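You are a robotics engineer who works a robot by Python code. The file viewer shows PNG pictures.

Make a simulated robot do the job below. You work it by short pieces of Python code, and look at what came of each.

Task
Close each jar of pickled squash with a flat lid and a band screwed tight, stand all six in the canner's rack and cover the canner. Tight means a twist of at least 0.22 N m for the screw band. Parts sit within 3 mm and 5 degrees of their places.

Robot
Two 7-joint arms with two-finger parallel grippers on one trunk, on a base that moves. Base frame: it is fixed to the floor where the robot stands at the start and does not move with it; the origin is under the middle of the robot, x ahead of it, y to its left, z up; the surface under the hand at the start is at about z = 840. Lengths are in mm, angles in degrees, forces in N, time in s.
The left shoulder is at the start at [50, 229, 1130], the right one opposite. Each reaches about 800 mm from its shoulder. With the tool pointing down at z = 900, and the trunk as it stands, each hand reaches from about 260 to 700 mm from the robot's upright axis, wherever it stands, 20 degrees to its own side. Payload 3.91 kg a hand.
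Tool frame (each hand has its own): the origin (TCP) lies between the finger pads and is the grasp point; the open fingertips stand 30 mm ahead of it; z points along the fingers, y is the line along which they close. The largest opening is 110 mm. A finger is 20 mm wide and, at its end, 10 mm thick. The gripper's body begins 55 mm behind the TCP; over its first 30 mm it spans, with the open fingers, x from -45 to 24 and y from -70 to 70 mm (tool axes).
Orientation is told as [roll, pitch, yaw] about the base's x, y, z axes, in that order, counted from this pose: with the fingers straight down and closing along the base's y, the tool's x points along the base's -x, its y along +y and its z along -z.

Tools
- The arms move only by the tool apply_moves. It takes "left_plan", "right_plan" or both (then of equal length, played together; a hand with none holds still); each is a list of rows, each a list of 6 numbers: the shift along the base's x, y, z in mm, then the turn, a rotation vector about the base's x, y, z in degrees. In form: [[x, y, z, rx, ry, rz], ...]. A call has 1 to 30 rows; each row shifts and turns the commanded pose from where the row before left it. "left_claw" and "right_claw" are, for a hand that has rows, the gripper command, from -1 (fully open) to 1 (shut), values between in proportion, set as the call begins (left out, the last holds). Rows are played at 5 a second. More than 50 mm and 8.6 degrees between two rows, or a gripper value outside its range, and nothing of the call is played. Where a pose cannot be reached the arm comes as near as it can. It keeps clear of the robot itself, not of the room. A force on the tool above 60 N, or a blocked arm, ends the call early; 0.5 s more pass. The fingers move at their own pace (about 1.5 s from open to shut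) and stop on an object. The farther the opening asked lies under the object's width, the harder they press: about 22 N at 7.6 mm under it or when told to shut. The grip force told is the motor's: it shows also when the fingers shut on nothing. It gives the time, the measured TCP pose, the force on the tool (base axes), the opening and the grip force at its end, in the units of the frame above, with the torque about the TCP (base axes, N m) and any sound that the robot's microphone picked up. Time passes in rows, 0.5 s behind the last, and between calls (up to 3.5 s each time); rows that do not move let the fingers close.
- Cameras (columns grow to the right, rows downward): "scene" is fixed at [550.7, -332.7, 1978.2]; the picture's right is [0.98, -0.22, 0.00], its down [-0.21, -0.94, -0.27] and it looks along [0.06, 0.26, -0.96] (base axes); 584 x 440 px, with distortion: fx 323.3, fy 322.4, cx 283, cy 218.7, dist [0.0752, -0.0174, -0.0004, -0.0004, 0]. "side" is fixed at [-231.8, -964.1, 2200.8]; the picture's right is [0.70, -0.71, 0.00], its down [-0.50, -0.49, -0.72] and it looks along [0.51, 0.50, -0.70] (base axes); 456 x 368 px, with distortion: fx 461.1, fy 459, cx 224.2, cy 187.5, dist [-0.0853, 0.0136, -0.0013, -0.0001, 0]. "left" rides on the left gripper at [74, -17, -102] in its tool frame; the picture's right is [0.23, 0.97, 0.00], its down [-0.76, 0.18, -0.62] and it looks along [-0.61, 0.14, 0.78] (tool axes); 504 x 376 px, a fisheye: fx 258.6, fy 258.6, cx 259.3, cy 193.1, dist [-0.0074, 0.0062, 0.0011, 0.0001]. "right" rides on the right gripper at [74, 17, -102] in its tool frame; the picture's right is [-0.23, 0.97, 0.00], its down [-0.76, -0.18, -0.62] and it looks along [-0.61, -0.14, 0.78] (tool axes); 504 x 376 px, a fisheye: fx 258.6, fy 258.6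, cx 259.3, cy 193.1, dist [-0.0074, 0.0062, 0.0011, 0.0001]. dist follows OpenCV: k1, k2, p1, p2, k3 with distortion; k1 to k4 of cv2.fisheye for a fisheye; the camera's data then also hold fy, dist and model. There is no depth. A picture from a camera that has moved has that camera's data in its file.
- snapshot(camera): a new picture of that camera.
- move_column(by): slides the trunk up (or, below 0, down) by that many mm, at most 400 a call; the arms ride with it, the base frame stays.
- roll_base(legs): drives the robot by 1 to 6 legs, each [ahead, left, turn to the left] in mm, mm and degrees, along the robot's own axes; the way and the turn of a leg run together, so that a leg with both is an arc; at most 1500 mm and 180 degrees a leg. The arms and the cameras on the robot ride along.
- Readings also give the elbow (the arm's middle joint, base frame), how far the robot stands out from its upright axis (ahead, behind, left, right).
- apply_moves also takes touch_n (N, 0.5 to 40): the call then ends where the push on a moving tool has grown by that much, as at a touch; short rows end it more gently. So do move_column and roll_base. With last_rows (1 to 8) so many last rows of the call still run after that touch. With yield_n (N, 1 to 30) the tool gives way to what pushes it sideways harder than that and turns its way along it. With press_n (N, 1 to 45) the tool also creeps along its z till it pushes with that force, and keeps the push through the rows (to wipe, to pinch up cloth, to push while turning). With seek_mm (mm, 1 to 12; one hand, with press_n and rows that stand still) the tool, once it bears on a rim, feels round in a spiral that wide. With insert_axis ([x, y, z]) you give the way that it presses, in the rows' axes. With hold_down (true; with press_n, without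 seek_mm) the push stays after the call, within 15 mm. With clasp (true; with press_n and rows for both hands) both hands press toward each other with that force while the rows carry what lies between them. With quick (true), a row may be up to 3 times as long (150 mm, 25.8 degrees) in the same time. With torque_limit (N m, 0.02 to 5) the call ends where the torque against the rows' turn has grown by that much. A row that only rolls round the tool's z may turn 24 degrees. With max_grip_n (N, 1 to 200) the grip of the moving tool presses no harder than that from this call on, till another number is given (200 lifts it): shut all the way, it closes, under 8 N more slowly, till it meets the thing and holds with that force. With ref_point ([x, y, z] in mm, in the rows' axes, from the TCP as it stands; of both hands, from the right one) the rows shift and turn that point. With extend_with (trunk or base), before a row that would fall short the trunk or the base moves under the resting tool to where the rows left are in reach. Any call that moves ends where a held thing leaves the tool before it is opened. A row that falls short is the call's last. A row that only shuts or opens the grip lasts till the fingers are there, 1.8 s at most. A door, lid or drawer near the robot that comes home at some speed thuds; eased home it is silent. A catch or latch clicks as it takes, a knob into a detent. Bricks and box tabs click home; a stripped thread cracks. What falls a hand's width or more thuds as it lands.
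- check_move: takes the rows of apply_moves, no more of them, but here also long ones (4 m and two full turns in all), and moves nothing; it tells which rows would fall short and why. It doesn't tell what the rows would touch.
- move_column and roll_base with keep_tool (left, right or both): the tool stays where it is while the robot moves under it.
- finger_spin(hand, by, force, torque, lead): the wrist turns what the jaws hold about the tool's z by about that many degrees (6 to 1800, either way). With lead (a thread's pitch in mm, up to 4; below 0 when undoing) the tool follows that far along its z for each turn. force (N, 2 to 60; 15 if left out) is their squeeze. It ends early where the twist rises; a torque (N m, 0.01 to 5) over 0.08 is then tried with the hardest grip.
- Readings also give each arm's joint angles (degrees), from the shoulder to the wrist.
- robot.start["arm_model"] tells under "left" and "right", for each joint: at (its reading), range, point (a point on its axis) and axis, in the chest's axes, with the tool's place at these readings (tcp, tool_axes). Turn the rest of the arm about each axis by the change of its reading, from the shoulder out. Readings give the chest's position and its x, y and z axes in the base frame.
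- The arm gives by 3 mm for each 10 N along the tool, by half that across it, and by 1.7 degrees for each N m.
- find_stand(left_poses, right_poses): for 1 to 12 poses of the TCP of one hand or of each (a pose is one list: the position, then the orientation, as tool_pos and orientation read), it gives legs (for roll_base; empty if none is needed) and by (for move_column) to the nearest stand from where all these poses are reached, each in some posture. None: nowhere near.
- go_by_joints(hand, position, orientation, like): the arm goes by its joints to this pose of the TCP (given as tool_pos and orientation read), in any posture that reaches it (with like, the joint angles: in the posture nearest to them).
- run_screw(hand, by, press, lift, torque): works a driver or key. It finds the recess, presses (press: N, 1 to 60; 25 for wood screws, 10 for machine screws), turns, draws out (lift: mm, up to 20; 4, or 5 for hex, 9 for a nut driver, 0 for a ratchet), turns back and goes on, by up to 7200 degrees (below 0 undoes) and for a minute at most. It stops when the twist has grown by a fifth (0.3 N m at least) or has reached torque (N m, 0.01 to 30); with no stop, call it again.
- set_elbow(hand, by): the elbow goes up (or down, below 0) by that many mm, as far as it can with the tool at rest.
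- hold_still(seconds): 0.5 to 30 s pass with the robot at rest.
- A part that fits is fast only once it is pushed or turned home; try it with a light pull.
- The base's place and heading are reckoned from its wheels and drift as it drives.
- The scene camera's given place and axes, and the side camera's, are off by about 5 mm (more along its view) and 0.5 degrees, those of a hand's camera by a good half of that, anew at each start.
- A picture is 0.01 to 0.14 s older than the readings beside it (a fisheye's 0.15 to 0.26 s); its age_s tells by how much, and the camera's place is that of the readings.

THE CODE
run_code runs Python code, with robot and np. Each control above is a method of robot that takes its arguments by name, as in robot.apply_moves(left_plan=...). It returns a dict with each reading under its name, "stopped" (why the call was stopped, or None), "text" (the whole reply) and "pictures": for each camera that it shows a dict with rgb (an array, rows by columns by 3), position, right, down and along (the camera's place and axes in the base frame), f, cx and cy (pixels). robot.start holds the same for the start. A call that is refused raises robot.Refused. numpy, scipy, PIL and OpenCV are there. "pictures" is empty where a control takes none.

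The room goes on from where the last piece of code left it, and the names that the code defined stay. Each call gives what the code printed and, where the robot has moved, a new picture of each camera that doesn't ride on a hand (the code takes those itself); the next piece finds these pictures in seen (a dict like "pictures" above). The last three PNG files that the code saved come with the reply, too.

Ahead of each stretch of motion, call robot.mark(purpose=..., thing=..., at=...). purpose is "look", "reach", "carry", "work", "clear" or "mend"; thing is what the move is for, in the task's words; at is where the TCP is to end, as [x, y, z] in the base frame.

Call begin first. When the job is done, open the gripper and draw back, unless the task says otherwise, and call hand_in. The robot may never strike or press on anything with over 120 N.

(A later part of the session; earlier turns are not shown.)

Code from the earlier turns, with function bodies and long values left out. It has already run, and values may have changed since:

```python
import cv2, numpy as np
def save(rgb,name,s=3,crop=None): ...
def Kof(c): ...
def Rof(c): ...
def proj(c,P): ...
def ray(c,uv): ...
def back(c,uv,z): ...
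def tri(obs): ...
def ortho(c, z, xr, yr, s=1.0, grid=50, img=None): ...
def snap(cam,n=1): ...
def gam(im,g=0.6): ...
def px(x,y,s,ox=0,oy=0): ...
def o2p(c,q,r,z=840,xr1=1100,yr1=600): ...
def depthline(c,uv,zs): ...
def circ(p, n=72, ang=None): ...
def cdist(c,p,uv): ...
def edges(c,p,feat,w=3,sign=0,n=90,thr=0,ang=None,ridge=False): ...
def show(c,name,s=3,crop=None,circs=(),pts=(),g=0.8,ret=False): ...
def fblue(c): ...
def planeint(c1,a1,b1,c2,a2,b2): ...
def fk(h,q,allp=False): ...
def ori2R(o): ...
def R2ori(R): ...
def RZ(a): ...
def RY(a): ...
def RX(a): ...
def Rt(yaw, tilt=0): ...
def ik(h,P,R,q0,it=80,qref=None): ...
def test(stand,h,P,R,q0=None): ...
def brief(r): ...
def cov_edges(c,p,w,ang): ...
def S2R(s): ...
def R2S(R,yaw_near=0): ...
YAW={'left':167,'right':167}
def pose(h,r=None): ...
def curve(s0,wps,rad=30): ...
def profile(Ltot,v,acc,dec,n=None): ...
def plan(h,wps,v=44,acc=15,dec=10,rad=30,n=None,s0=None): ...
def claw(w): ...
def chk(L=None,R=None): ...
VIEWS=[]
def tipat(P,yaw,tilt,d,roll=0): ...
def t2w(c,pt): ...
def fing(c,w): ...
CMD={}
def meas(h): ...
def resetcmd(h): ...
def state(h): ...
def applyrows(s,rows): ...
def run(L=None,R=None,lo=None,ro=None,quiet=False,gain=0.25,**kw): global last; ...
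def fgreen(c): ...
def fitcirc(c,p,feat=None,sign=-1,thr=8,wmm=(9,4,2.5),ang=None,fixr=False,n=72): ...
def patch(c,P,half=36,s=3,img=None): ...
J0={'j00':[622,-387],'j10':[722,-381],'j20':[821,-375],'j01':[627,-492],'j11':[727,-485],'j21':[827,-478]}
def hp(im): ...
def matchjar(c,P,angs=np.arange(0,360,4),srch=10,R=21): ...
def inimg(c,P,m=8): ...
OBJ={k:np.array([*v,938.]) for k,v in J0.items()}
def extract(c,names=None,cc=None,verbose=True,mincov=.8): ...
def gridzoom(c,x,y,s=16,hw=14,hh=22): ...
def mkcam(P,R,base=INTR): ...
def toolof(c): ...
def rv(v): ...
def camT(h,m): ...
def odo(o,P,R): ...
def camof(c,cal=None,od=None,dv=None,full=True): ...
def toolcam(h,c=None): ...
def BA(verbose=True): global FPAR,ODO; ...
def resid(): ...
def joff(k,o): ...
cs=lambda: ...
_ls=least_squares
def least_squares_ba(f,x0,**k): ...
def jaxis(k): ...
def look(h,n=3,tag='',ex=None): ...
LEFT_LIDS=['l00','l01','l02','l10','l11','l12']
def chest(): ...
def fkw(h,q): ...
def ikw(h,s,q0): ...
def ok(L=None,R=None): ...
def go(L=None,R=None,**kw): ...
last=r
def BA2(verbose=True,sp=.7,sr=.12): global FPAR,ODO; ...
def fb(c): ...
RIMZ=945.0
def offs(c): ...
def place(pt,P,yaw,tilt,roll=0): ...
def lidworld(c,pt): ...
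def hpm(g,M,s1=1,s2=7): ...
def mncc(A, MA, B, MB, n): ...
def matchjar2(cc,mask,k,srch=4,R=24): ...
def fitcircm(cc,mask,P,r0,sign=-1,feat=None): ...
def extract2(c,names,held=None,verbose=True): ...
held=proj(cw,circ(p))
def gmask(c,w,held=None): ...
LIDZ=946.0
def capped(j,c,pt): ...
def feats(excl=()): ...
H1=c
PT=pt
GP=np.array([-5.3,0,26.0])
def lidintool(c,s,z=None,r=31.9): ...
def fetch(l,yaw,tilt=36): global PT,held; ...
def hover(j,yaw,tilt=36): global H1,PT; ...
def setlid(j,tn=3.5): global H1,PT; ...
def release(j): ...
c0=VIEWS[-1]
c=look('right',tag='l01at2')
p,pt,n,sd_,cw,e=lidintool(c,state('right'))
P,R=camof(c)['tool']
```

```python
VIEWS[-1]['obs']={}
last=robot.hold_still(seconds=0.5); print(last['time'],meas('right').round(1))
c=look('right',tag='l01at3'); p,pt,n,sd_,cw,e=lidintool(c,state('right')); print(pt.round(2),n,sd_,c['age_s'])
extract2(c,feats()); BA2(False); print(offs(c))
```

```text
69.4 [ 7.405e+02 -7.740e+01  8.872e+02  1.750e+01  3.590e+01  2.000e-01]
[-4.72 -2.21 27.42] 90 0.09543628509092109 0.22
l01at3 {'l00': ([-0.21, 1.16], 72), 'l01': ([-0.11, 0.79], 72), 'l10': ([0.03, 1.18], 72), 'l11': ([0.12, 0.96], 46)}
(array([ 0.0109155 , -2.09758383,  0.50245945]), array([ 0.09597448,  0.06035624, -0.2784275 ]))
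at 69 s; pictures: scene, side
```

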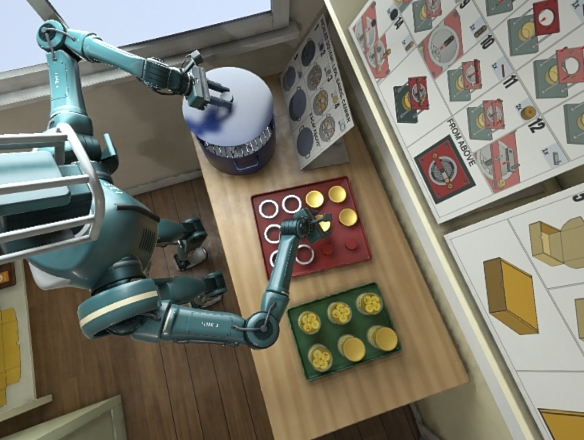

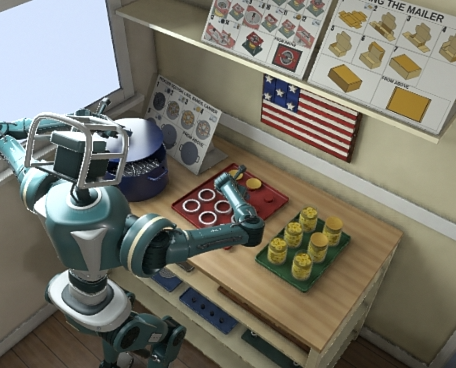

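```python
Z=[[0]*6]
CMD['right'][:3]+=[0,-1.5,0.3]
def grab(l,pt):
    global PT,held
    d=S2R(state('right'))@(pt-GP); row=[*d,0,0,0] if (pt[0]<-6.6 or pt[2]>27 or abs(pt[1])>1.5 or pt[2]<25) else [0]*6
    go(R=[row]+(Z*5 if any(row) else []),ro=0,max_grip_n=8,quiet=True); print('open',last['right_opening'],last['right_grasp_force'])
    assert 60<last['right_opening']<65
    c=look('right',n=2,tag=l+'held'); p,PT,n,sd_,cw,e=lidintool(c,state('right')); held=proj(cw,circ(p)); print('held',PT.round(2),n); LEFT_LIDS.remove(l)
def fetch(l,yaw,tilt=36):
    s=state('right'); g=place(GP,OBJ[l]+[0,0,-.3],yaw,tilt)
    robot.mark(purpose='reach',thing="flat lid",at=g[:3].tolist())
    up=s+[-12,0,45,0,0,0]; pre=g+[-15,0,48,0,0,0]
    f=np.clip((-262-up[1])/(pre[1]-up[1]),.1,.8); mid=up+(pre-up)*f; mid[2]=1012
    rows,S=plan('right',[up,mid,pre,g],v=44,acc=13,dec=7,rad=[25,70,35])
    go(R=rows+Z)
    c=look('right',tag=l+'at'); p,pt,n,sd_,cw,e=lidintool(c,state('right')); hd=proj(cw,circ(p)); extract2(c,feats([l]),hd,verbose=False)
    print('at',l,pt.round(1),n); assert n>60 and np.abs(pt-GP).max()<3.5
    grab(l,pt)
def hover(j,yaw,tilt=36):
    global PT,H1
    s=state('right'); tg=place(PT,[*jaxis(j),LIDZ+9],yaw,tilt); tg[:3]-=[.6,.3,0]
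    robot.mark(purpose='carry',thing="flat lid",at=(tg[:3]-[0,0,9]).tolist())
    up=s+[-4,0,55,0,0,0]; top=tg+[0,0,28,0,0,0]
    f=np.clip((-262-up[1])/(top[1]-up[1]),.2,.85); mid=up+(top-up)*f; mid[2]=1008
    rows,S=plan('right',[up,mid,top,tg],v=42,acc=11,dec=6,rad=[30,60,18])
    go(R=rows+Z*2)
    H1=look('right',tag='hover'+j); p,PT,n,sd_,cw,e=lidintool(H1,state('right'))
    extract2(H1,feats([j]),held); BA2(False)
    lw=lidworld(H1,PT); print(PT.round(2),n,'lid',lw.round(2),'jar',jaxis(j).round(2),[x.round(2) for x in offs(H1)])
    show(camof(H1),'a.png',2.5,circs=[[*jaxis(k),RIMZ,30.9] for k in J0],pts=e)
grab('l01',pt); hover('j01',-15)
```

```text
>> None ["right joints allow a turn about the tool's z of: [150.0, -260.0]"]
open 63.1 6.2
held [-5.65 -0.12 25.95] 83
t=75.4 right s=[625.9, -486.3, 977.4, -15.3, 36.2, 0.1] dev=[-0.7, 1.3, -1.9, -0.3, 0.2, 0.1] F=[0.9, -0.1, 1.0] T=[-0.02, 0.02, 0.01] open=63.1 g=7.1 q=[78.8, 98.4, -87.6, 112.8, -119.9, 56.0, 52.2] el=[243.6, -571.9, 1176.3]
  >> None ["right joints allow a turn about the tool's z of: [120.0, -220.0]"]
hoverj01 {'j10': ([-0.0, -0.46], 0.93, 1.0), 'j20': ([-0.06, -0.55], 0.91, 1.0), 'l11': ([-0.54, -1.48], 46), 'b00': ([0.23, -0.47], 56), 'b01': ([-0.23, -0.77], 40), 'b10': ([0.02, -0.45], 58), 'b11': ([0.2, -0.51], 61), 'b12': ([-0.02, -0.61], 67), 'c11': ([0.29, -0.49], 58)}
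[-5.69 -0.14 25.92] 88 lid [ 636.43 -489.53  953.94] jar [ 637.51 -489.97] [array([-0.51,  0.68, -1.09]), array([ 0.05, -0.15, -0.16])]
at 75 s; pictures: scene, side, a.png
```

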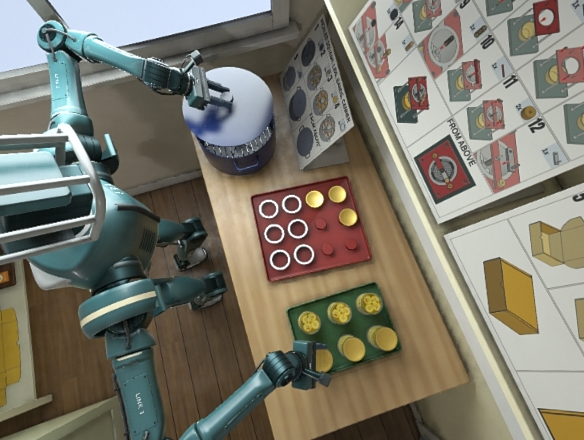

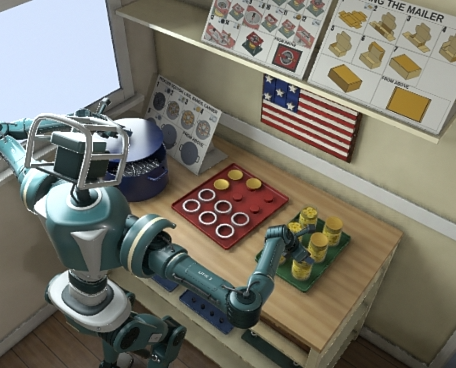

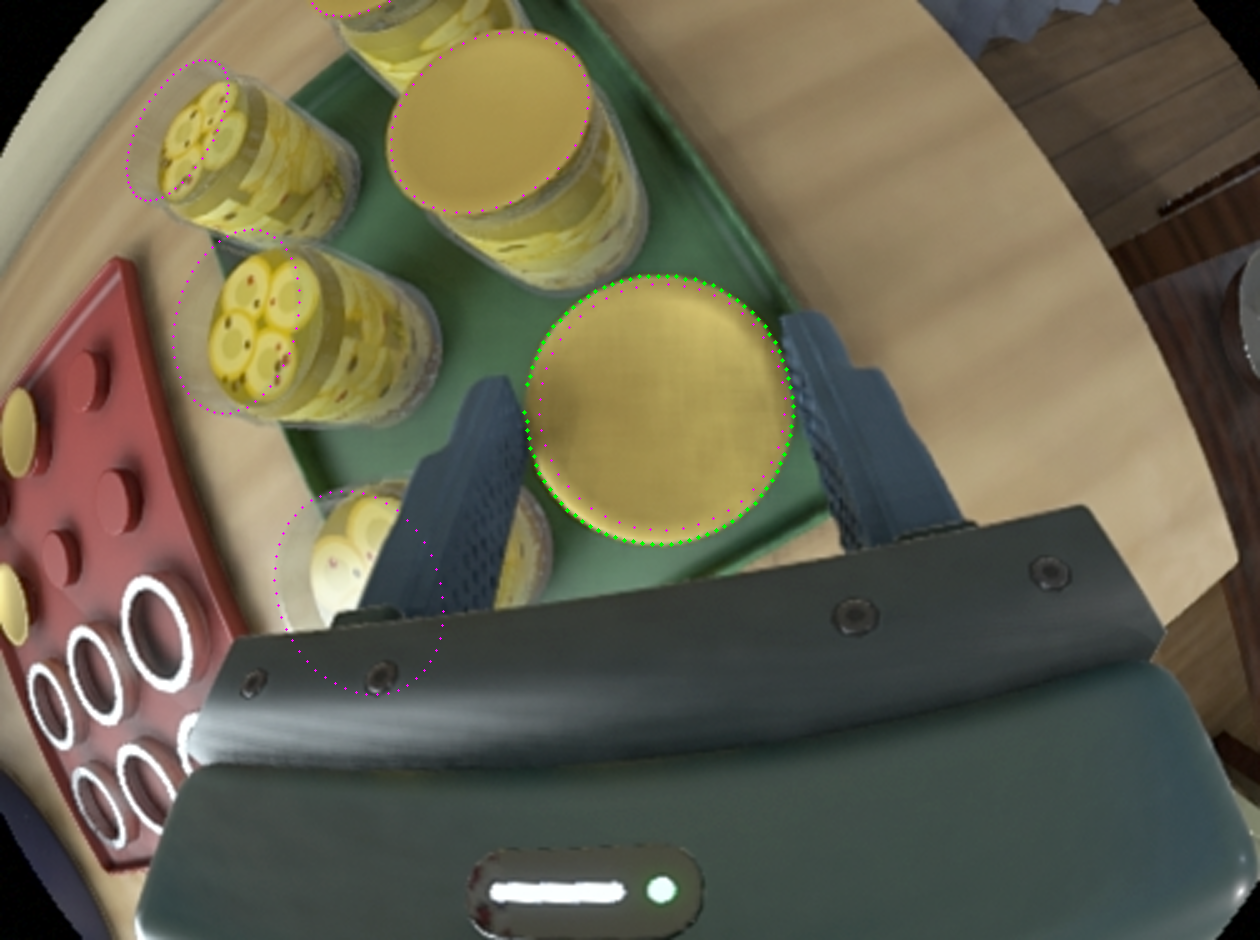

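```python
setlid('j01')
fetch('l11',15); hover('j20',-8)
```

```text
t=76.9 right s=[628.7, -487.4, 974.2, -15.2, 36.1, 0.1] dev=[1.0, 0.6, 2.6, -0.2, 0.1, 0.1] F=[-0.4, -1.0, 2.1] T=[-0.02, 0.05, -0.03] open=63.1 g=6.6 q=[78.3, 98.0, -87.8, 112.5, -120.5, 55.5, 52.7] el=[245.3, -570.7, 1178.3]
  >> stopped in row 5 (right hand): the force on the tool changed by as much as was asked; the commanded pose now lies on the row's line, as far along as the tool got ["right joints allow a turn about the tool's z of: [120.0, -220.0]", "stopped in row 5 (right hand): the force on the tool changed by as much as was asked; the commanded pose now lies on the row's line, as far along as the tool got"]
set [-5.69 -0.13 25.87] lid [ 638.05 -489.2   950.03] jar [ 637.52 -490.06] [0.05 1.51 0.08]
  >> None ["right joints allow a turn about the tool's z of: [120.0, -220.0]"]
released [-8.24  0.08 29.19] 86 lid [ 637.95 -489.2   945.89] jar [ 637.51 -490.07]
t=81.4 right s=[840.4, -73.1, 886.0, 15.0, 36.0, -0.3] dev=[0.1, 0.0, -0.8, 0.0, 0.0, -0.3] F=[0.6, 0.0, -0.2] T=[0.0, 0.0, 0.01] open=75.9 g=0.0 q=[74.2, 19.7, -84.7, 50.8, -122.8, 50.1, 37.3] el=[503.9, -287.6, 1092.9]
  >> None ["right joints allow a turn about the tool's z of: [150.0, -210.0]"]
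at l11 [-5.7  0.5 26. ] 89
  >> None ["right joints allow a turn about the tool's z of: [150.0, -210.0]"]
open 62.8 6.3
held [-6.11 -0.16 25.71] 82
t=86.4 right s=[819.3, -367.1, 979.4, -8.0, 36.0, -0.2] dev=[1.3, 1.7, 0.0, -0.0, 0.0, -0.2] F=[0.4, -0.2, 0.0] T=[0.0, 0.02, 0.01] open=62.8 g=6.6 q=[79.1, 57.4, -80.2, 73.5, -119.1, 60.3, 41.9] el=[432.2, -471.8, 1140.0]
  >> None ["right joints allow a turn about the tool's z of: [130.0, -220.0]"]
hoverj20 {'l00': ([-0.17, 1.28], 54), 'l10': ([-0.16, 0.51], 60), 'c21': ([0.35, 0.44], 71), 'c11': ([0.58, 0.71], 33)}
[-6.16 -0.18 25.51] 86 lid [ 828.89 -369.3   955.03] jar [ 828.77 -369.79] [array([ 0.92,  0.8 , -0.11]), array([-0.13,  0.  , -0.09])]
at 86 s; pictures: scene, side, b.png, a.png
```

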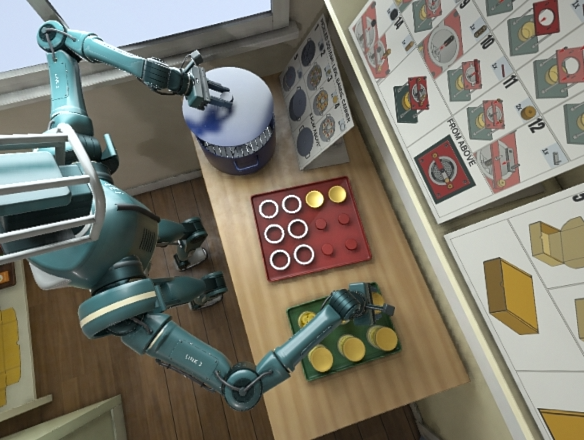

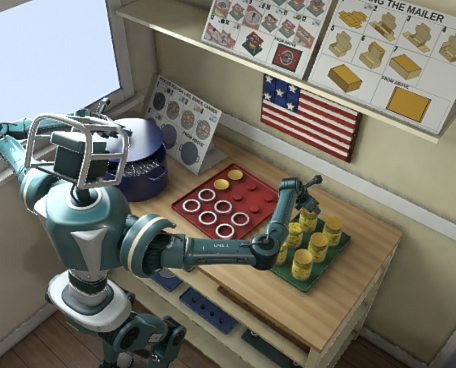

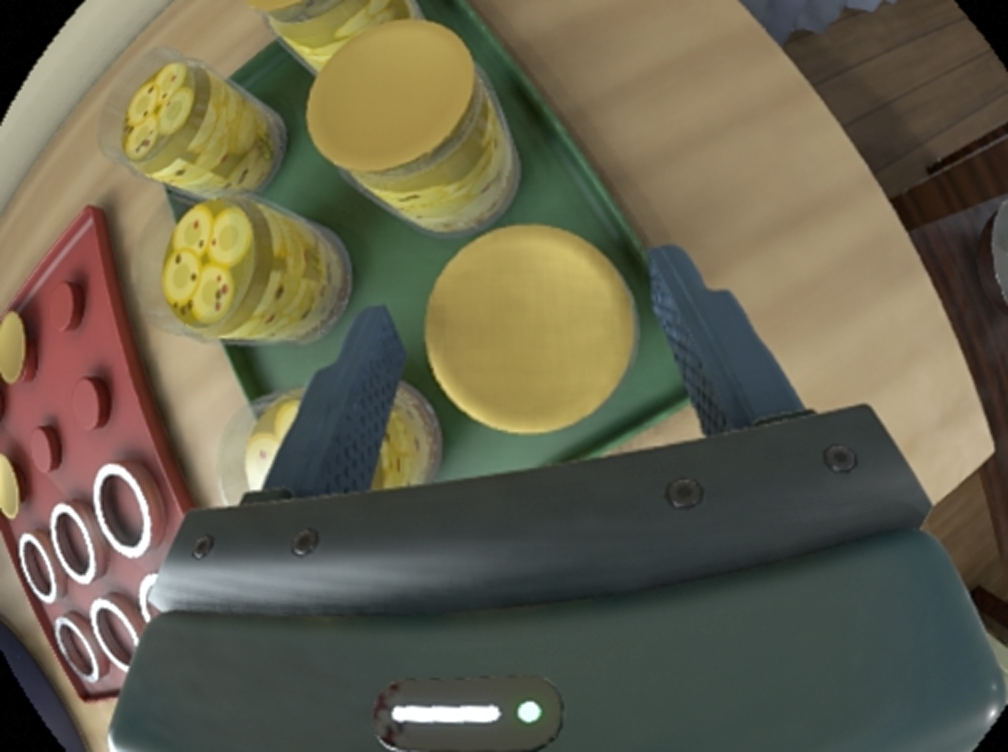

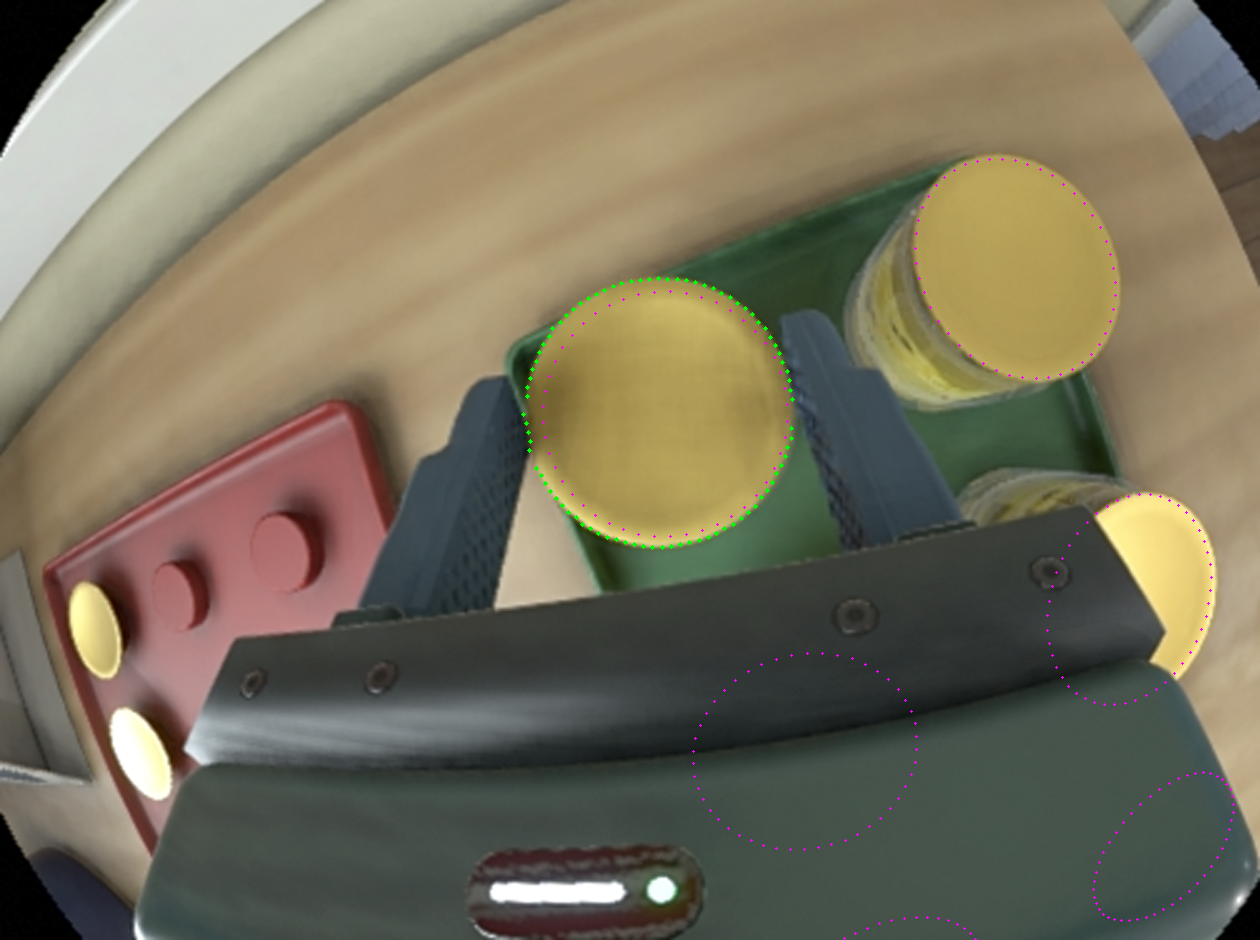

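```python
setlid('j20')
fetch('l10',23,38); hover('j10',-8,38)
```

```text
t=87.6 right s=[819.3, -367.7, 971.0, -8.0, 36.0, -0.2] dev=[1.4, 1.6, 0.4, -0.0, 0.0, -0.2] F=[-0.6, 0.1, 0.3] T=[0.01, 0.0, -0.01] open=62.8 g=6.6 q=[78.2, 57.4, -80.4, 73.5, -119.5, 59.4, 42.3] el=[434.1, -473.6, 1138.3]
  >> None ["right joints allow a turn about the tool's z of: [130.0, -220.0]"]
set [-6.08 -0.15 25.47] lid [ 828.26 -369.26  947.02] jar [ 828.77 -369.83] [0.35 1.34 0.63]
  >> None ["right joints allow a turn about the tool's z of: [130.0, -220.0]"]
released [-6.81 -0.03 26.18] 87 lid [ 828.23 -369.52  945.52] jar [ 828.79 -369.81]
t=91.6 right s=[826.5, 16.8, 886.0, 22.8, 38.0, 0.2] dev=[1.4, -0.2, -0.4, -0.2, 0.0, 0.2] F=[0.4, 0.0, 0.7] T=[0.01, 0.01, 0.05] open=75.7 g=0.1 q=[74.0, 9.3, -84.6, 44.3, -123.0, 46.9, 33.5] el=[503.7, -234.3, 1092.9]
  >> None ["right joints allow a turn about the tool's z of: [150.0, -210.0]"]
at l10 [-5.7 -0.2 27.3] 90
  >> None ["right joints allow a turn about the tool's z of: [150.0, -210.0]"]
open 62.3 6.6
held [-5.34 -0.21 23.79] 84
t=97.1 right s=[718.2, -376.7, 976.9, -8.1, 38.0, -0.0] dev=[-0.0, -0.0, -0.1, -0.1, 0.0, -0.0] F=[0.1, 0.5, -0.6] T=[0.01, 0.03, 0.0] open=62.7 g=6.9 q=[75.1, 75.5, -80.9, 103.0, -125.8, 61.4, 56.3] el=[356.4, -530.4, 1151.3]
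  >> None ["right joints allow a turn about the tool's z of: [120.0, -230.0]"]
hoverj10 {'l00': ([0.64, 0.14], 60), 'b10': ([0.48, 0.02], 64), 'c11': ([0.17, -0.42], 72), 'c01': ([-0.29, -0.59], 33)}
[-5.47 -0.21 23.86] 84 lid [ 727.94 -377.72  955.08] jar [ 729.19 -377.66] [array([-0.58,  0.2 ,  0.21]), array([ 0.02,  0.02, -0.  ])]
at 97 s; pictures: scene, side, b.png, a.png
```

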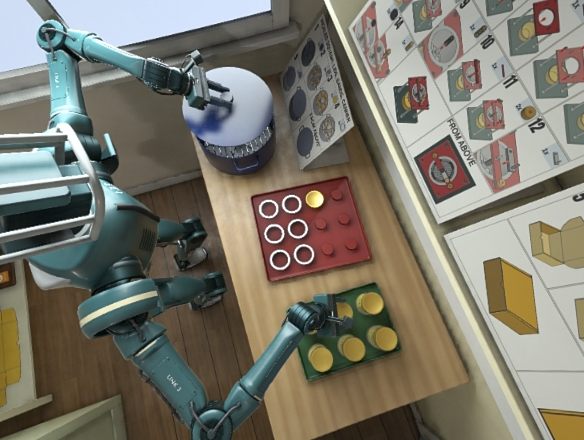

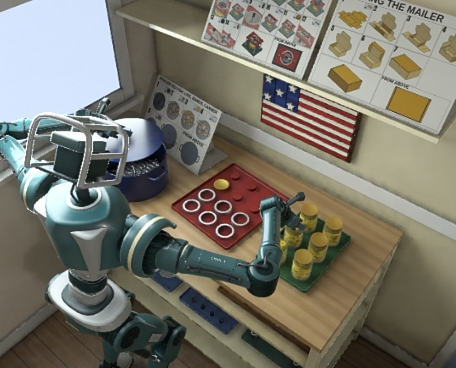

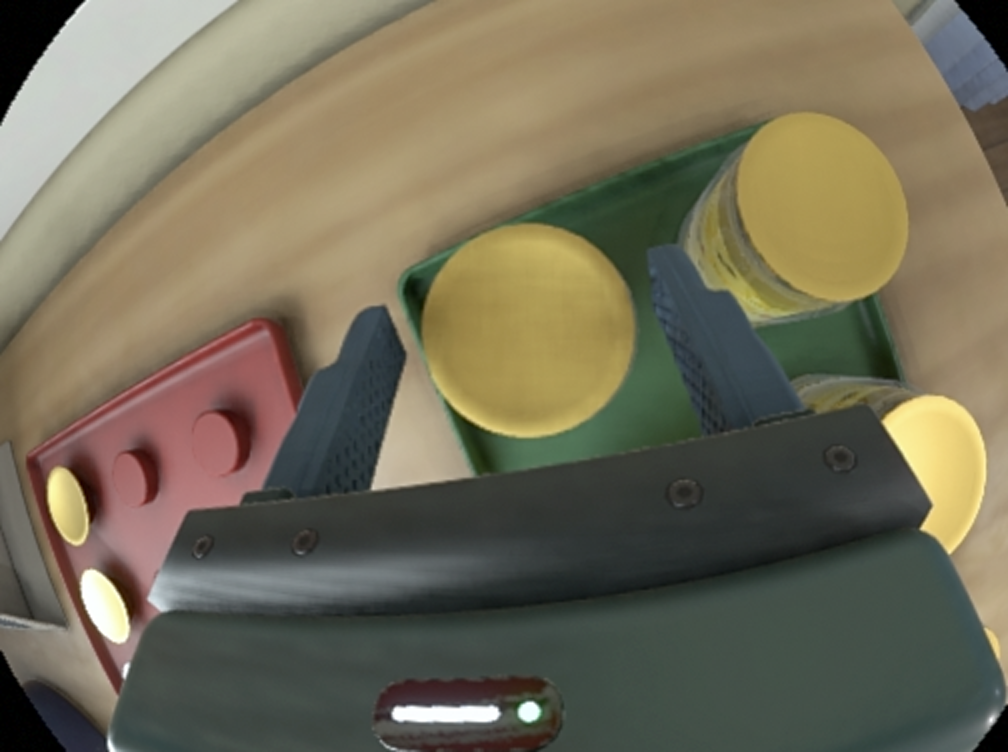

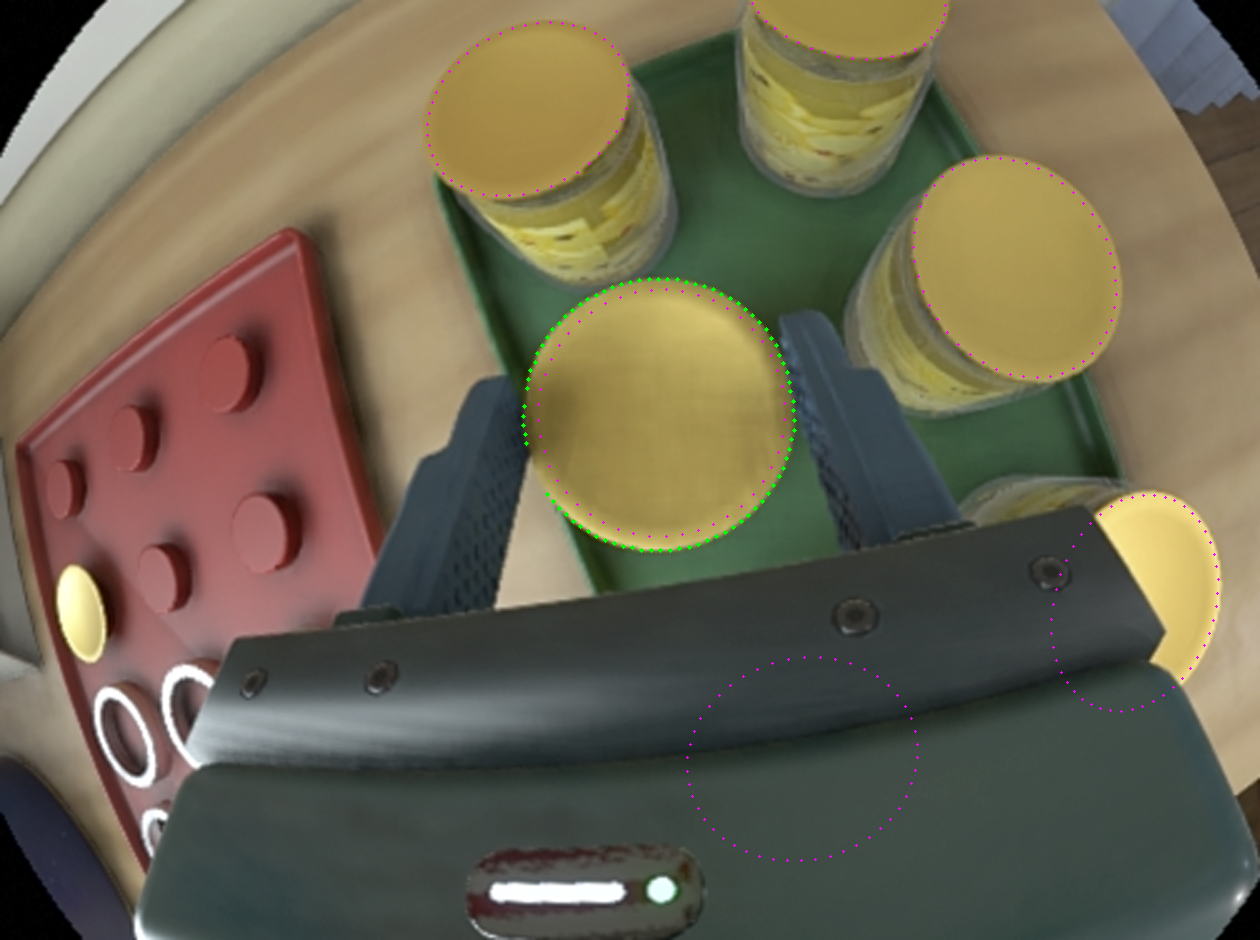

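```python
setlid('j10')
fetch('l00',25,34); hover('j00',-5,34)
```

```text
t=98.5 right s=[720.5, -375.3, 972.4, -8.0, 38.0, -0.1] dev=[1.0, 1.3, 4.2, 0.0, 0.0, -0.1] F=[0.1, -0.3, 0.2] T=[-0.01, 0.01, 0.01] open=62.7 g=6.3 q=[74.6, 75.0, -80.9, 102.3, -126.1, 61.1, 56.4] el=[359.8, -530.3, 1150.5]
  >> stopped in row 5 (right hand): the force on the tool changed by as much as was asked; the commanded pose now lies on the row's line, as far along as the tool got ["right joints allow a turn about the tool's z of: [120.0, -230.0]", "stopped in row 5 (right hand): the force on the tool changed by as much as was asked; the commanded pose now lies on the row's line, as far along as the tool got"]
set [-5.45 -0.17 23.75] lid [ 730.29 -377.23  951.41] jar [ 729.18 -377.64] [0.58 0.68 1.08]
Traceback (most recent call last):
  File "code53", line 2, in <module>
    setlid('j10')
    ~~~~~~^^^^^^^
  File "code47", line 46, in setlid
    assert lw[2]<LIDZ+5 and np.linalg.norm(lw[:2]-jaxis(j))<1.5
           ^^^^^^^^^^^^^^^^^^^^^^^^^^^^^^^^^^^^^^^^^^^^^^^^^^^^
AssertionError
at 99 s; pictures: scene, side
```

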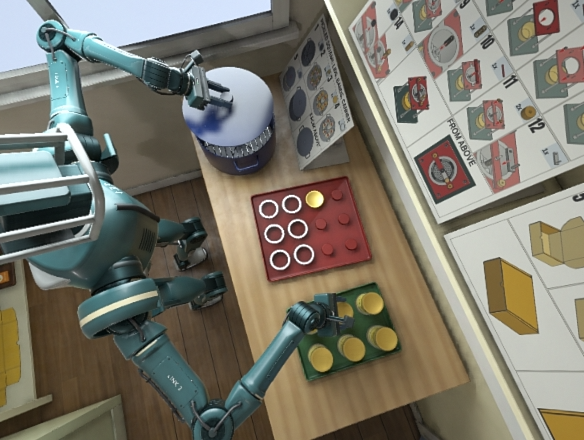

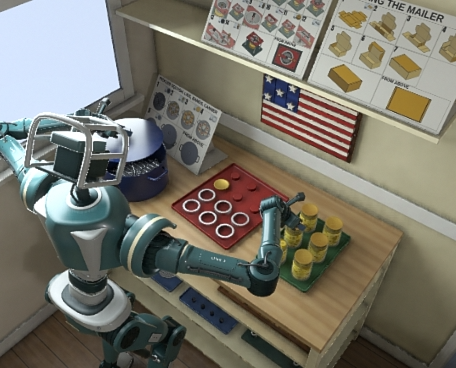

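```python
def setlid(j,tn=3.5):
    global H1,PT
    lw=lidworld(H1,PT); d=jaxis(j)-lw[:2]; assert np.abs(d).max()<3.5
    h=lw[2]-LIDZ-.2; zs=np.array([.5,2.5,2.2,1.7,1]); zs*=h/zs.sum(); s0=state('right')
    rows=[[d[0],d[1],-zs[0],0,0,0]]+[[0,0,-z,0,0,0] for z in zs[1:]]
    r=go(R=rows,touch_n=tn)
    if r['stopped']: CMD['right'][:2]=s0[:2]+d; CMD['right'][3:]=s0[3:]
    H1=look('right',tag='set'+j); p,PT,n,sd_,cw,e=lidintool(H1,state('right')); extract2(H1,feats([j]),held,verbose=False); BA2(False)
    lw=lidworld(H1,PT); print('set',PT.round(2),'lid',lw.round(2),'jar',jaxis(j).round(2),offs(H1)[0].round(2))
    assert lw[2]<LIDZ+6 and np.linalg.norm(lw[:2]-jaxis(j))<1.3
    release(j)
setlid('j10')
fetch('l00',25,34); hover('j00',-5,34)
```

```text
t=99.7 right s=[718.5, -375.8, 973.3, -8.0, 38.0, -0.1] dev=[0.1, 1.2, 6.1, 0.0, 0.0, -0.1] F=[-0.2, -0.9, 0.3] T=[-0.03, -0.02, 0.03] open=62.7 g=7.0 q=[74.5, 75.2, -80.8, 102.6, -126.1, 61.1, 56.4] el=[360.1, -534.3, 1148.1]
  >> stopped in row 3 (right hand): the force on the tool changed by as much as was asked; the commanded pose now lies on the row's line, as far along as the tool got ["right joints allow a turn about the tool's z of: [120.0, -230.0]", "stopped in row 3 (right hand): the force on the tool changed by as much as was asked; the commanded pose now lies on the row's line, as far along as the tool got"]
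set [-5.49 -0.22 23.9 ] lid [ 729.21 -377.87  951.46] jar [ 729.17 -377.63] [0.54 0.42 0.37]
  >> None ["right joints allow a turn about the tool's z of: [120.0, -230.0]"]
released [-9.24 -0.12 28.59] 90 lid [ 729.14 -377.82  945.29] jar [ 729.18 -377.64]
t=104.0 right s=[743.4, 18.5, 887.3, 25.2, 33.8, -0.4] dev=[1.5, 1.3, 0.2, 0.2, -0.2, -0.4] F=[0.3, 0.2, -0.4] T=[0.04, -0.01, -0.01] open=76.4 g=0.1 q=[72.5, 19.1, -86.0, 71.7, -130.1, 58.4, 48.0] el=[502.7, -285.5, 1084.9]
  >> None ["right joints allow a turn about the tool's z of: [150.0, -240.0]"]
at l00 [-5.7  1.1 25.6] 90
  >> None ["right joints allow a turn about the tool's z of: [150.0, -240.0]"]
open 62.4 6.1
held [-6.69 -0.17 25.65] 86
t=109.5 right s=[621.4, -382.2, 978.7, -4.9, 33.9, -0.1] dev=[1.3, 2.7, -1.3, 0.1, -0.1, -0.1] F=[-0.5, 0.3, 0.5] T=[-0.01, 0.02, -0.02] open=62.4 g=6.3 q=[70.2, 90.6, -78.2, 121.7, -122.2, 62.1, 56.9] el=[285.0, -558.1, 1174.6]
  >> None ["right joints allow a turn about the tool's z of: [110.0, -220.0]"]
hoverj00 {'b00': ([-0.89, -0.2], 66), 'b01': ([-0.91, -0.21], 44), 'b10': ([-0.92, 0.06], 64), 'b11': ([-0.75, 0.07], 66), 'b12': ([-1.05, -0.15], 65), 'c01': ([-1.21, 0.42], 71), 'c10': ([-1.12, 0.52], 52)}
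[-6.74 -0.21 25.64] 85 lid [ 630.04 -384.43  954.45] jar [ 629.42 -385.23] [array([ 1.23,  1.09, -0.52]), array([-0.09,  0.04, -0.  ])]
at 110 s; pictures: scene, side, b.png, a.png
```

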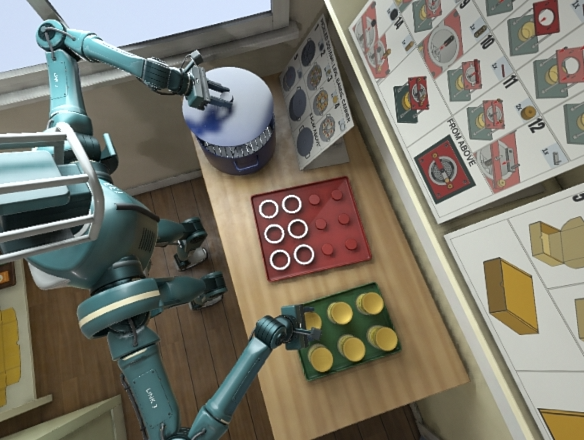

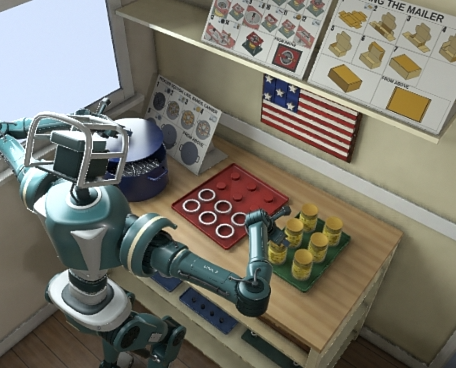

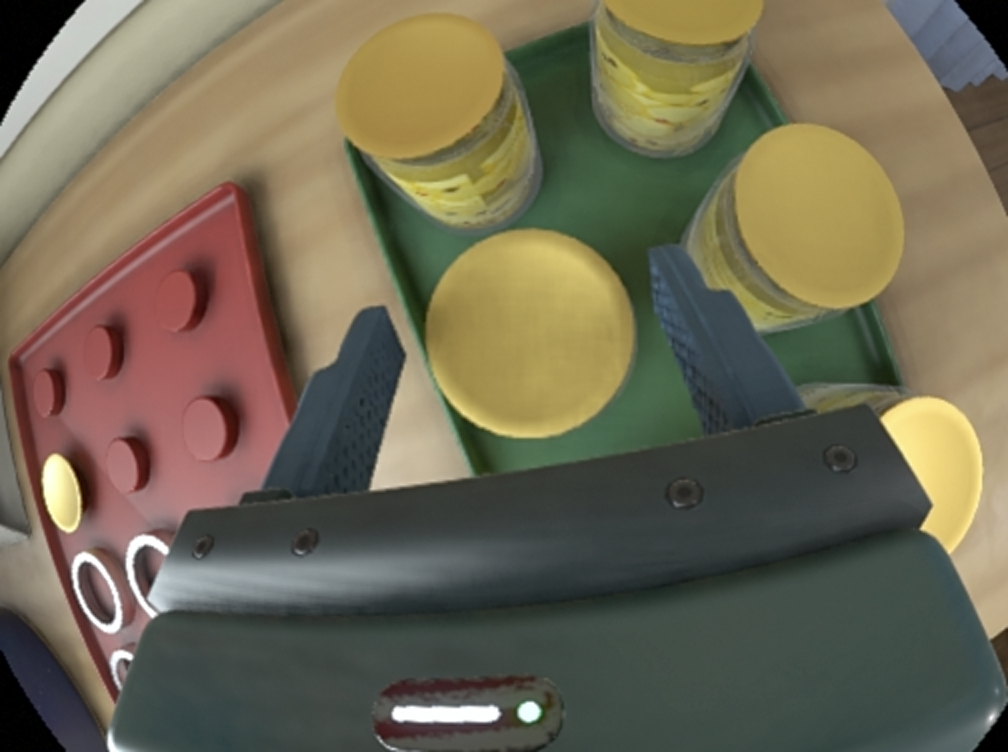

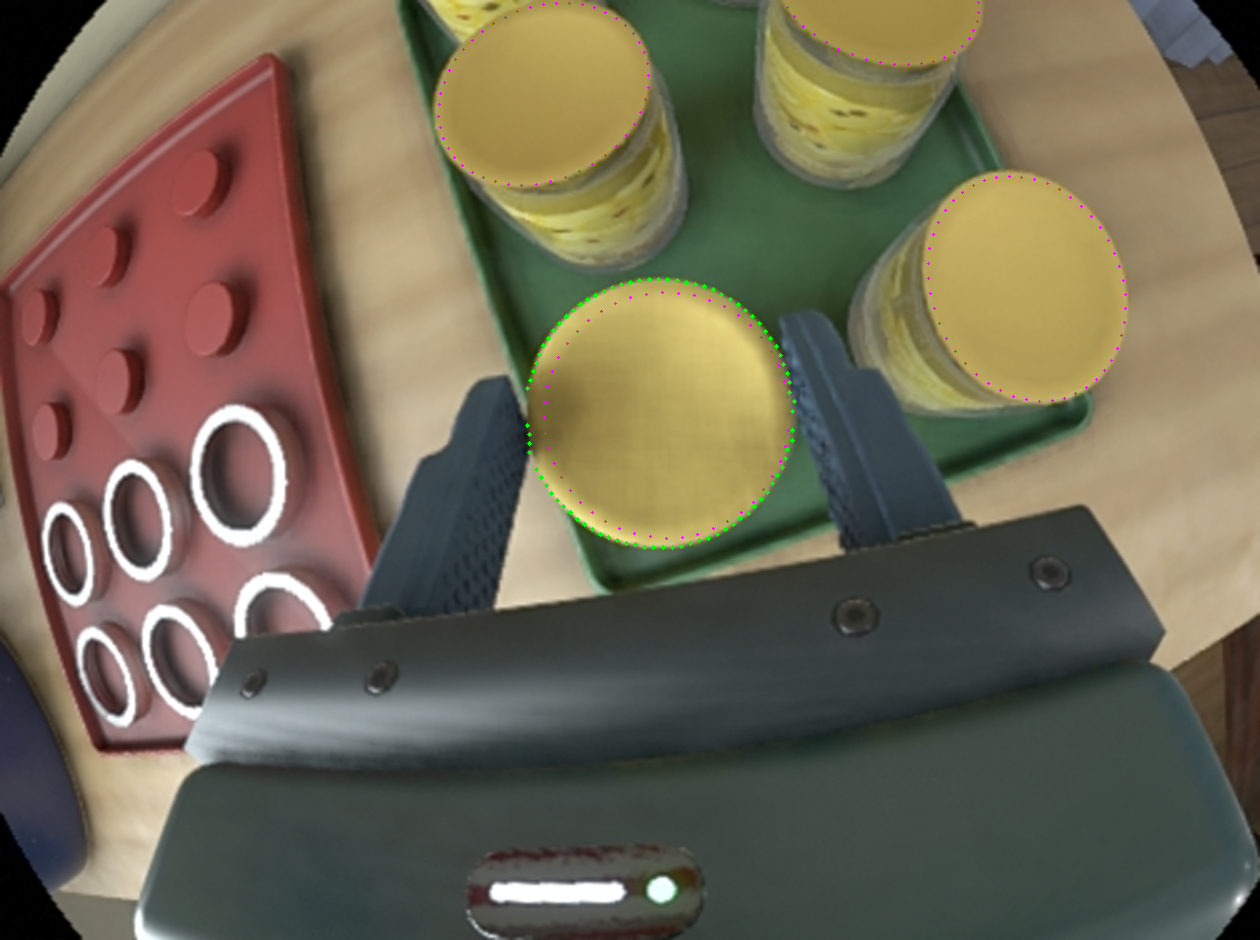

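```python
setlid('j00'); BA2()
for j in J0: print(j,jaxis(j).round(1),(OBJ['c'+j[1:]][:2]-jaxis(j)).round(1))
```

```text
t=110.8 right s=[620.0, -384.9, 971.6, -4.9, 33.9, -0.0] dev=[0.5, 0.8, -0.1, 0.1, -0.1, 0.0] F=[-0.1, -0.2, 0.6] T=[-0.05, 0.0, -0.02] open=62.4 g=6.3 q=[69.4, 90.7, -78.8, 121.6, -123.2, 60.9, 57.5] el=[283.5, -563.8, 1174.3]
  >> None ["right joints allow a turn about the tool's z of: [110.0, -230.0]"]
set [-6.71 -0.19 25.59] lid [ 628.93 -385.56  947.89] jar [ 629.4  -385.28] [0.74 0.73 1.12]
  >> None ["right joints allow a turn about the tool's z of: [110.0, -230.0]"]
released [-7.57 -0.14 26.66] 85 lid [ 628.79 -385.86  945.75] jar [ 629.42 -385.26]
chi 0.45 fp [ 0.85 -0.32] {'left': [-0.2, -0.96, -0.7, -0.03, 0.06, 0.1], 'right': [-1.5, 0.23, 0.17, -0.11, 0.14, -0.07]}
{'b00': [581.3, 20.8, 860.6], 'b01': [581.7, -73.1, 860.6], 'b02': [582.2, -167.1, 860.6], 'b10': [666.3, 21.2, 860.6], 'b11': [666.6, -72.8, 860.6], 'b12': [667.2, -166.7, 860.6], 'c01': [637.8, -489.0, 946.4], 'c10': [728.9, -377.6, 946.4], 'c11': [736.5, -482.2, 946.4], 'c20': [828.1, -369.7, 946.4], 'c21': [836.9, -474.3, 946.4], 'j00': [631.1, -384.6, 928.9], 'j01': [635.7, -489.9, 928.9], 'j10': [730.7, -378.5, 928.9], 'j11': [736.1, -480.8, 928.9], 'j20': [829.1, -371.6, 928.9], 'j21': [837.5, -472.8, 928.9], 'l00': [751.1, 21.5, 862.9], 'l01': [752.0, -72.1, 862.9], 'l02': [752.1, -166.4, 862.9], 'l10': [836.0, 21.7, 862.9], 'l11': [851.0, -70.4, 862.9], 'l12': [839.6, -164.8, 862.9]}
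last dv [ 0.23  0.32  0.11 -0.04 -0.01 -0.04]
j00 [ 629.4 -385.3] [-0.6 -0.6]
j10 [ 729.1 -377.7] [-0.3  0.1]
j20 [ 828.8 -369.8] [-0.7  0.1]
j01 [ 637.5 -490.1] [0.4 1.1]
j11 [ 737.1 -482.3] [-0.6  0.1]
j21 [ 836.9 -474.5] [-0.1  0.2]
at 111 s; pictures: scene, side, b.png
```

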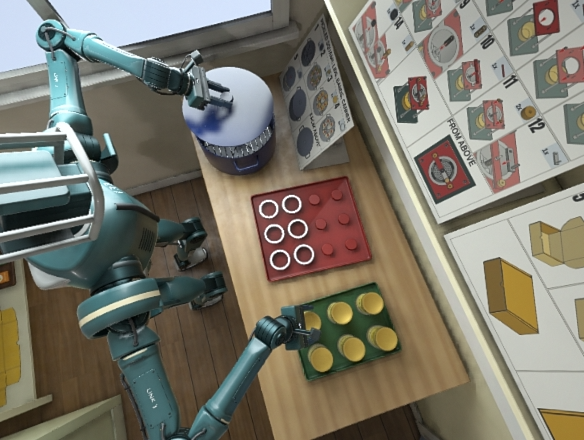

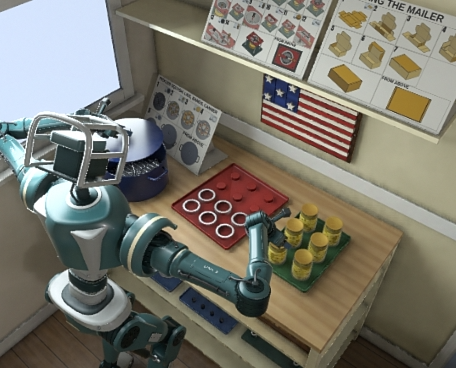

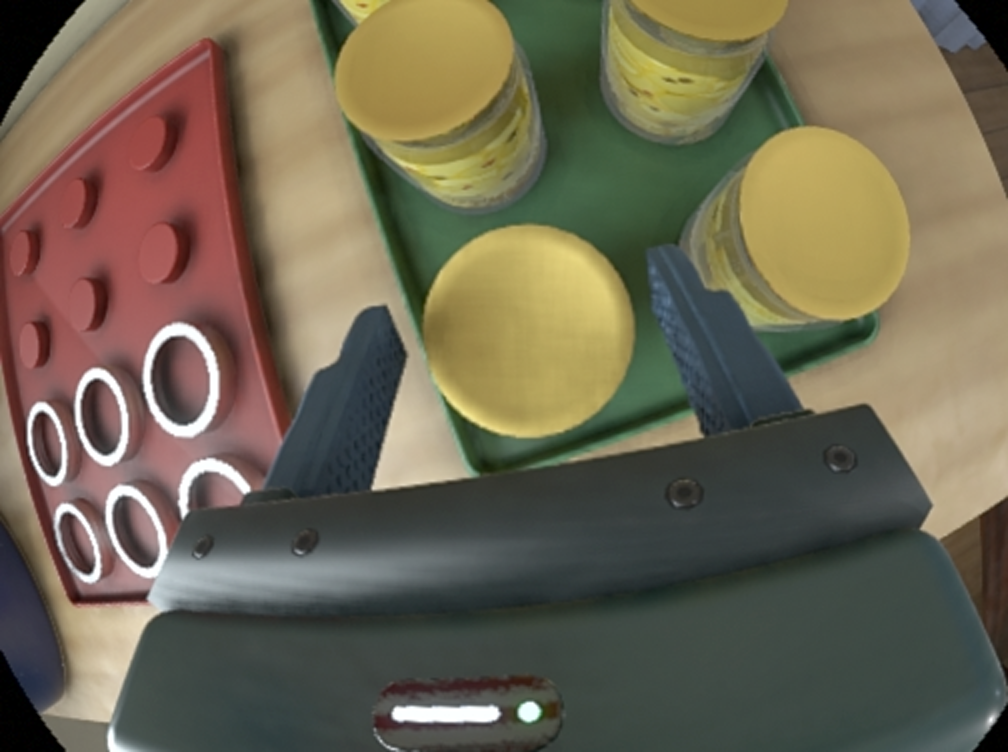

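```python
s=state('right')
robot.mark(purpose='clear',thing="flat lid",at=(s[:3]+[-35,0,48]).tolist())
rows,S=plan('right',[s+[-10,0,38,0,0,0],s+[-35,0,48,0,8,0]],v=25,acc=10,dec=12,rad=20)
go(R=rows)
robot.mark(purpose='carry',thing="canner's cover",at=[614,121,1119])
r=robot.roll_base(legs=[[0,-36,-20.7]]); last=r; brief(r); print(r['text'].split('\n')[-2:])
YAW['left']-=21; YAW['right']-=21; resetcmd('left'); resetcmd('right'); STAND=4
c=look('right',tag='stand4R'); cl=look('left',tag='stand4L')
show(c,'a.png',2); show(cl,'b.png',2); print(state('left'),state('right'))
```

```text
t=112.9 right s=[585.0, -382.9, 1019.3, -5.1, 42.0, 0.1] dev=[0.5, 2.8, -0.4, -0.1, -0.0, 0.1] F=[-0.5, -0.5, -0.6] T=[0.0, 0.0, 0.0] open=76.3 g=0.0 q=[71.3, 100.4, -75.6, 133.7, -126.8, 60.7, 62.0] el=[235.9, -571.2, 1188.3]
  >> None ["right joints allow a turn about the tool's z of: [110.0, -240.0]"]
t=114.7 stopped=None
 left: p=[614.0, 117.6, 1118.8] o=[0.3, 49.6, 158.3] F=[0.0, -0.1, -4.5] T=[0.07, 0.05, 0.0] open=38.6 g=22.0 q=[124.0, 79.0, -111.1, 130.1, -111.1, 57.7, 46.8] el=[315.5, 418.5, 1210.8]
 right: p=[431.6, -569.8, 1018.3] o=[0.0, 42.0, 153.7] F=[0.4, 0.5, -0.5] T=[0.01, -0.01, -0.01] open=76.3 g=0.0 q=[71.3, 100.5, -75.6, 133.7, -126.7, 60.6, 61.9] el=[39.3, -615.6, 1188.0]
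 base=[109.3, -84.8, -9.3] chest=[109.9, -84.3, 1171.7]
['chest axes: [[0.9861, -0.1659, -0.0003], [0.1659, 0.9861, 0.0001], [0.0003, -0.0001, 1.0]]', 'stops so far: 1']
[ 6.1400e+02  1.1760e+02  1.1188e+03  3.3830e+02  4.9600e+01 -3.0000e-01] [ 4.31600000e+02 -5.69800000e+02  1.01830000e+03 -2.63000000e+01
  4.20000000e+01  1.59027734e-15]
at 115 s; pictures: scene, side, a.png, b.png
```

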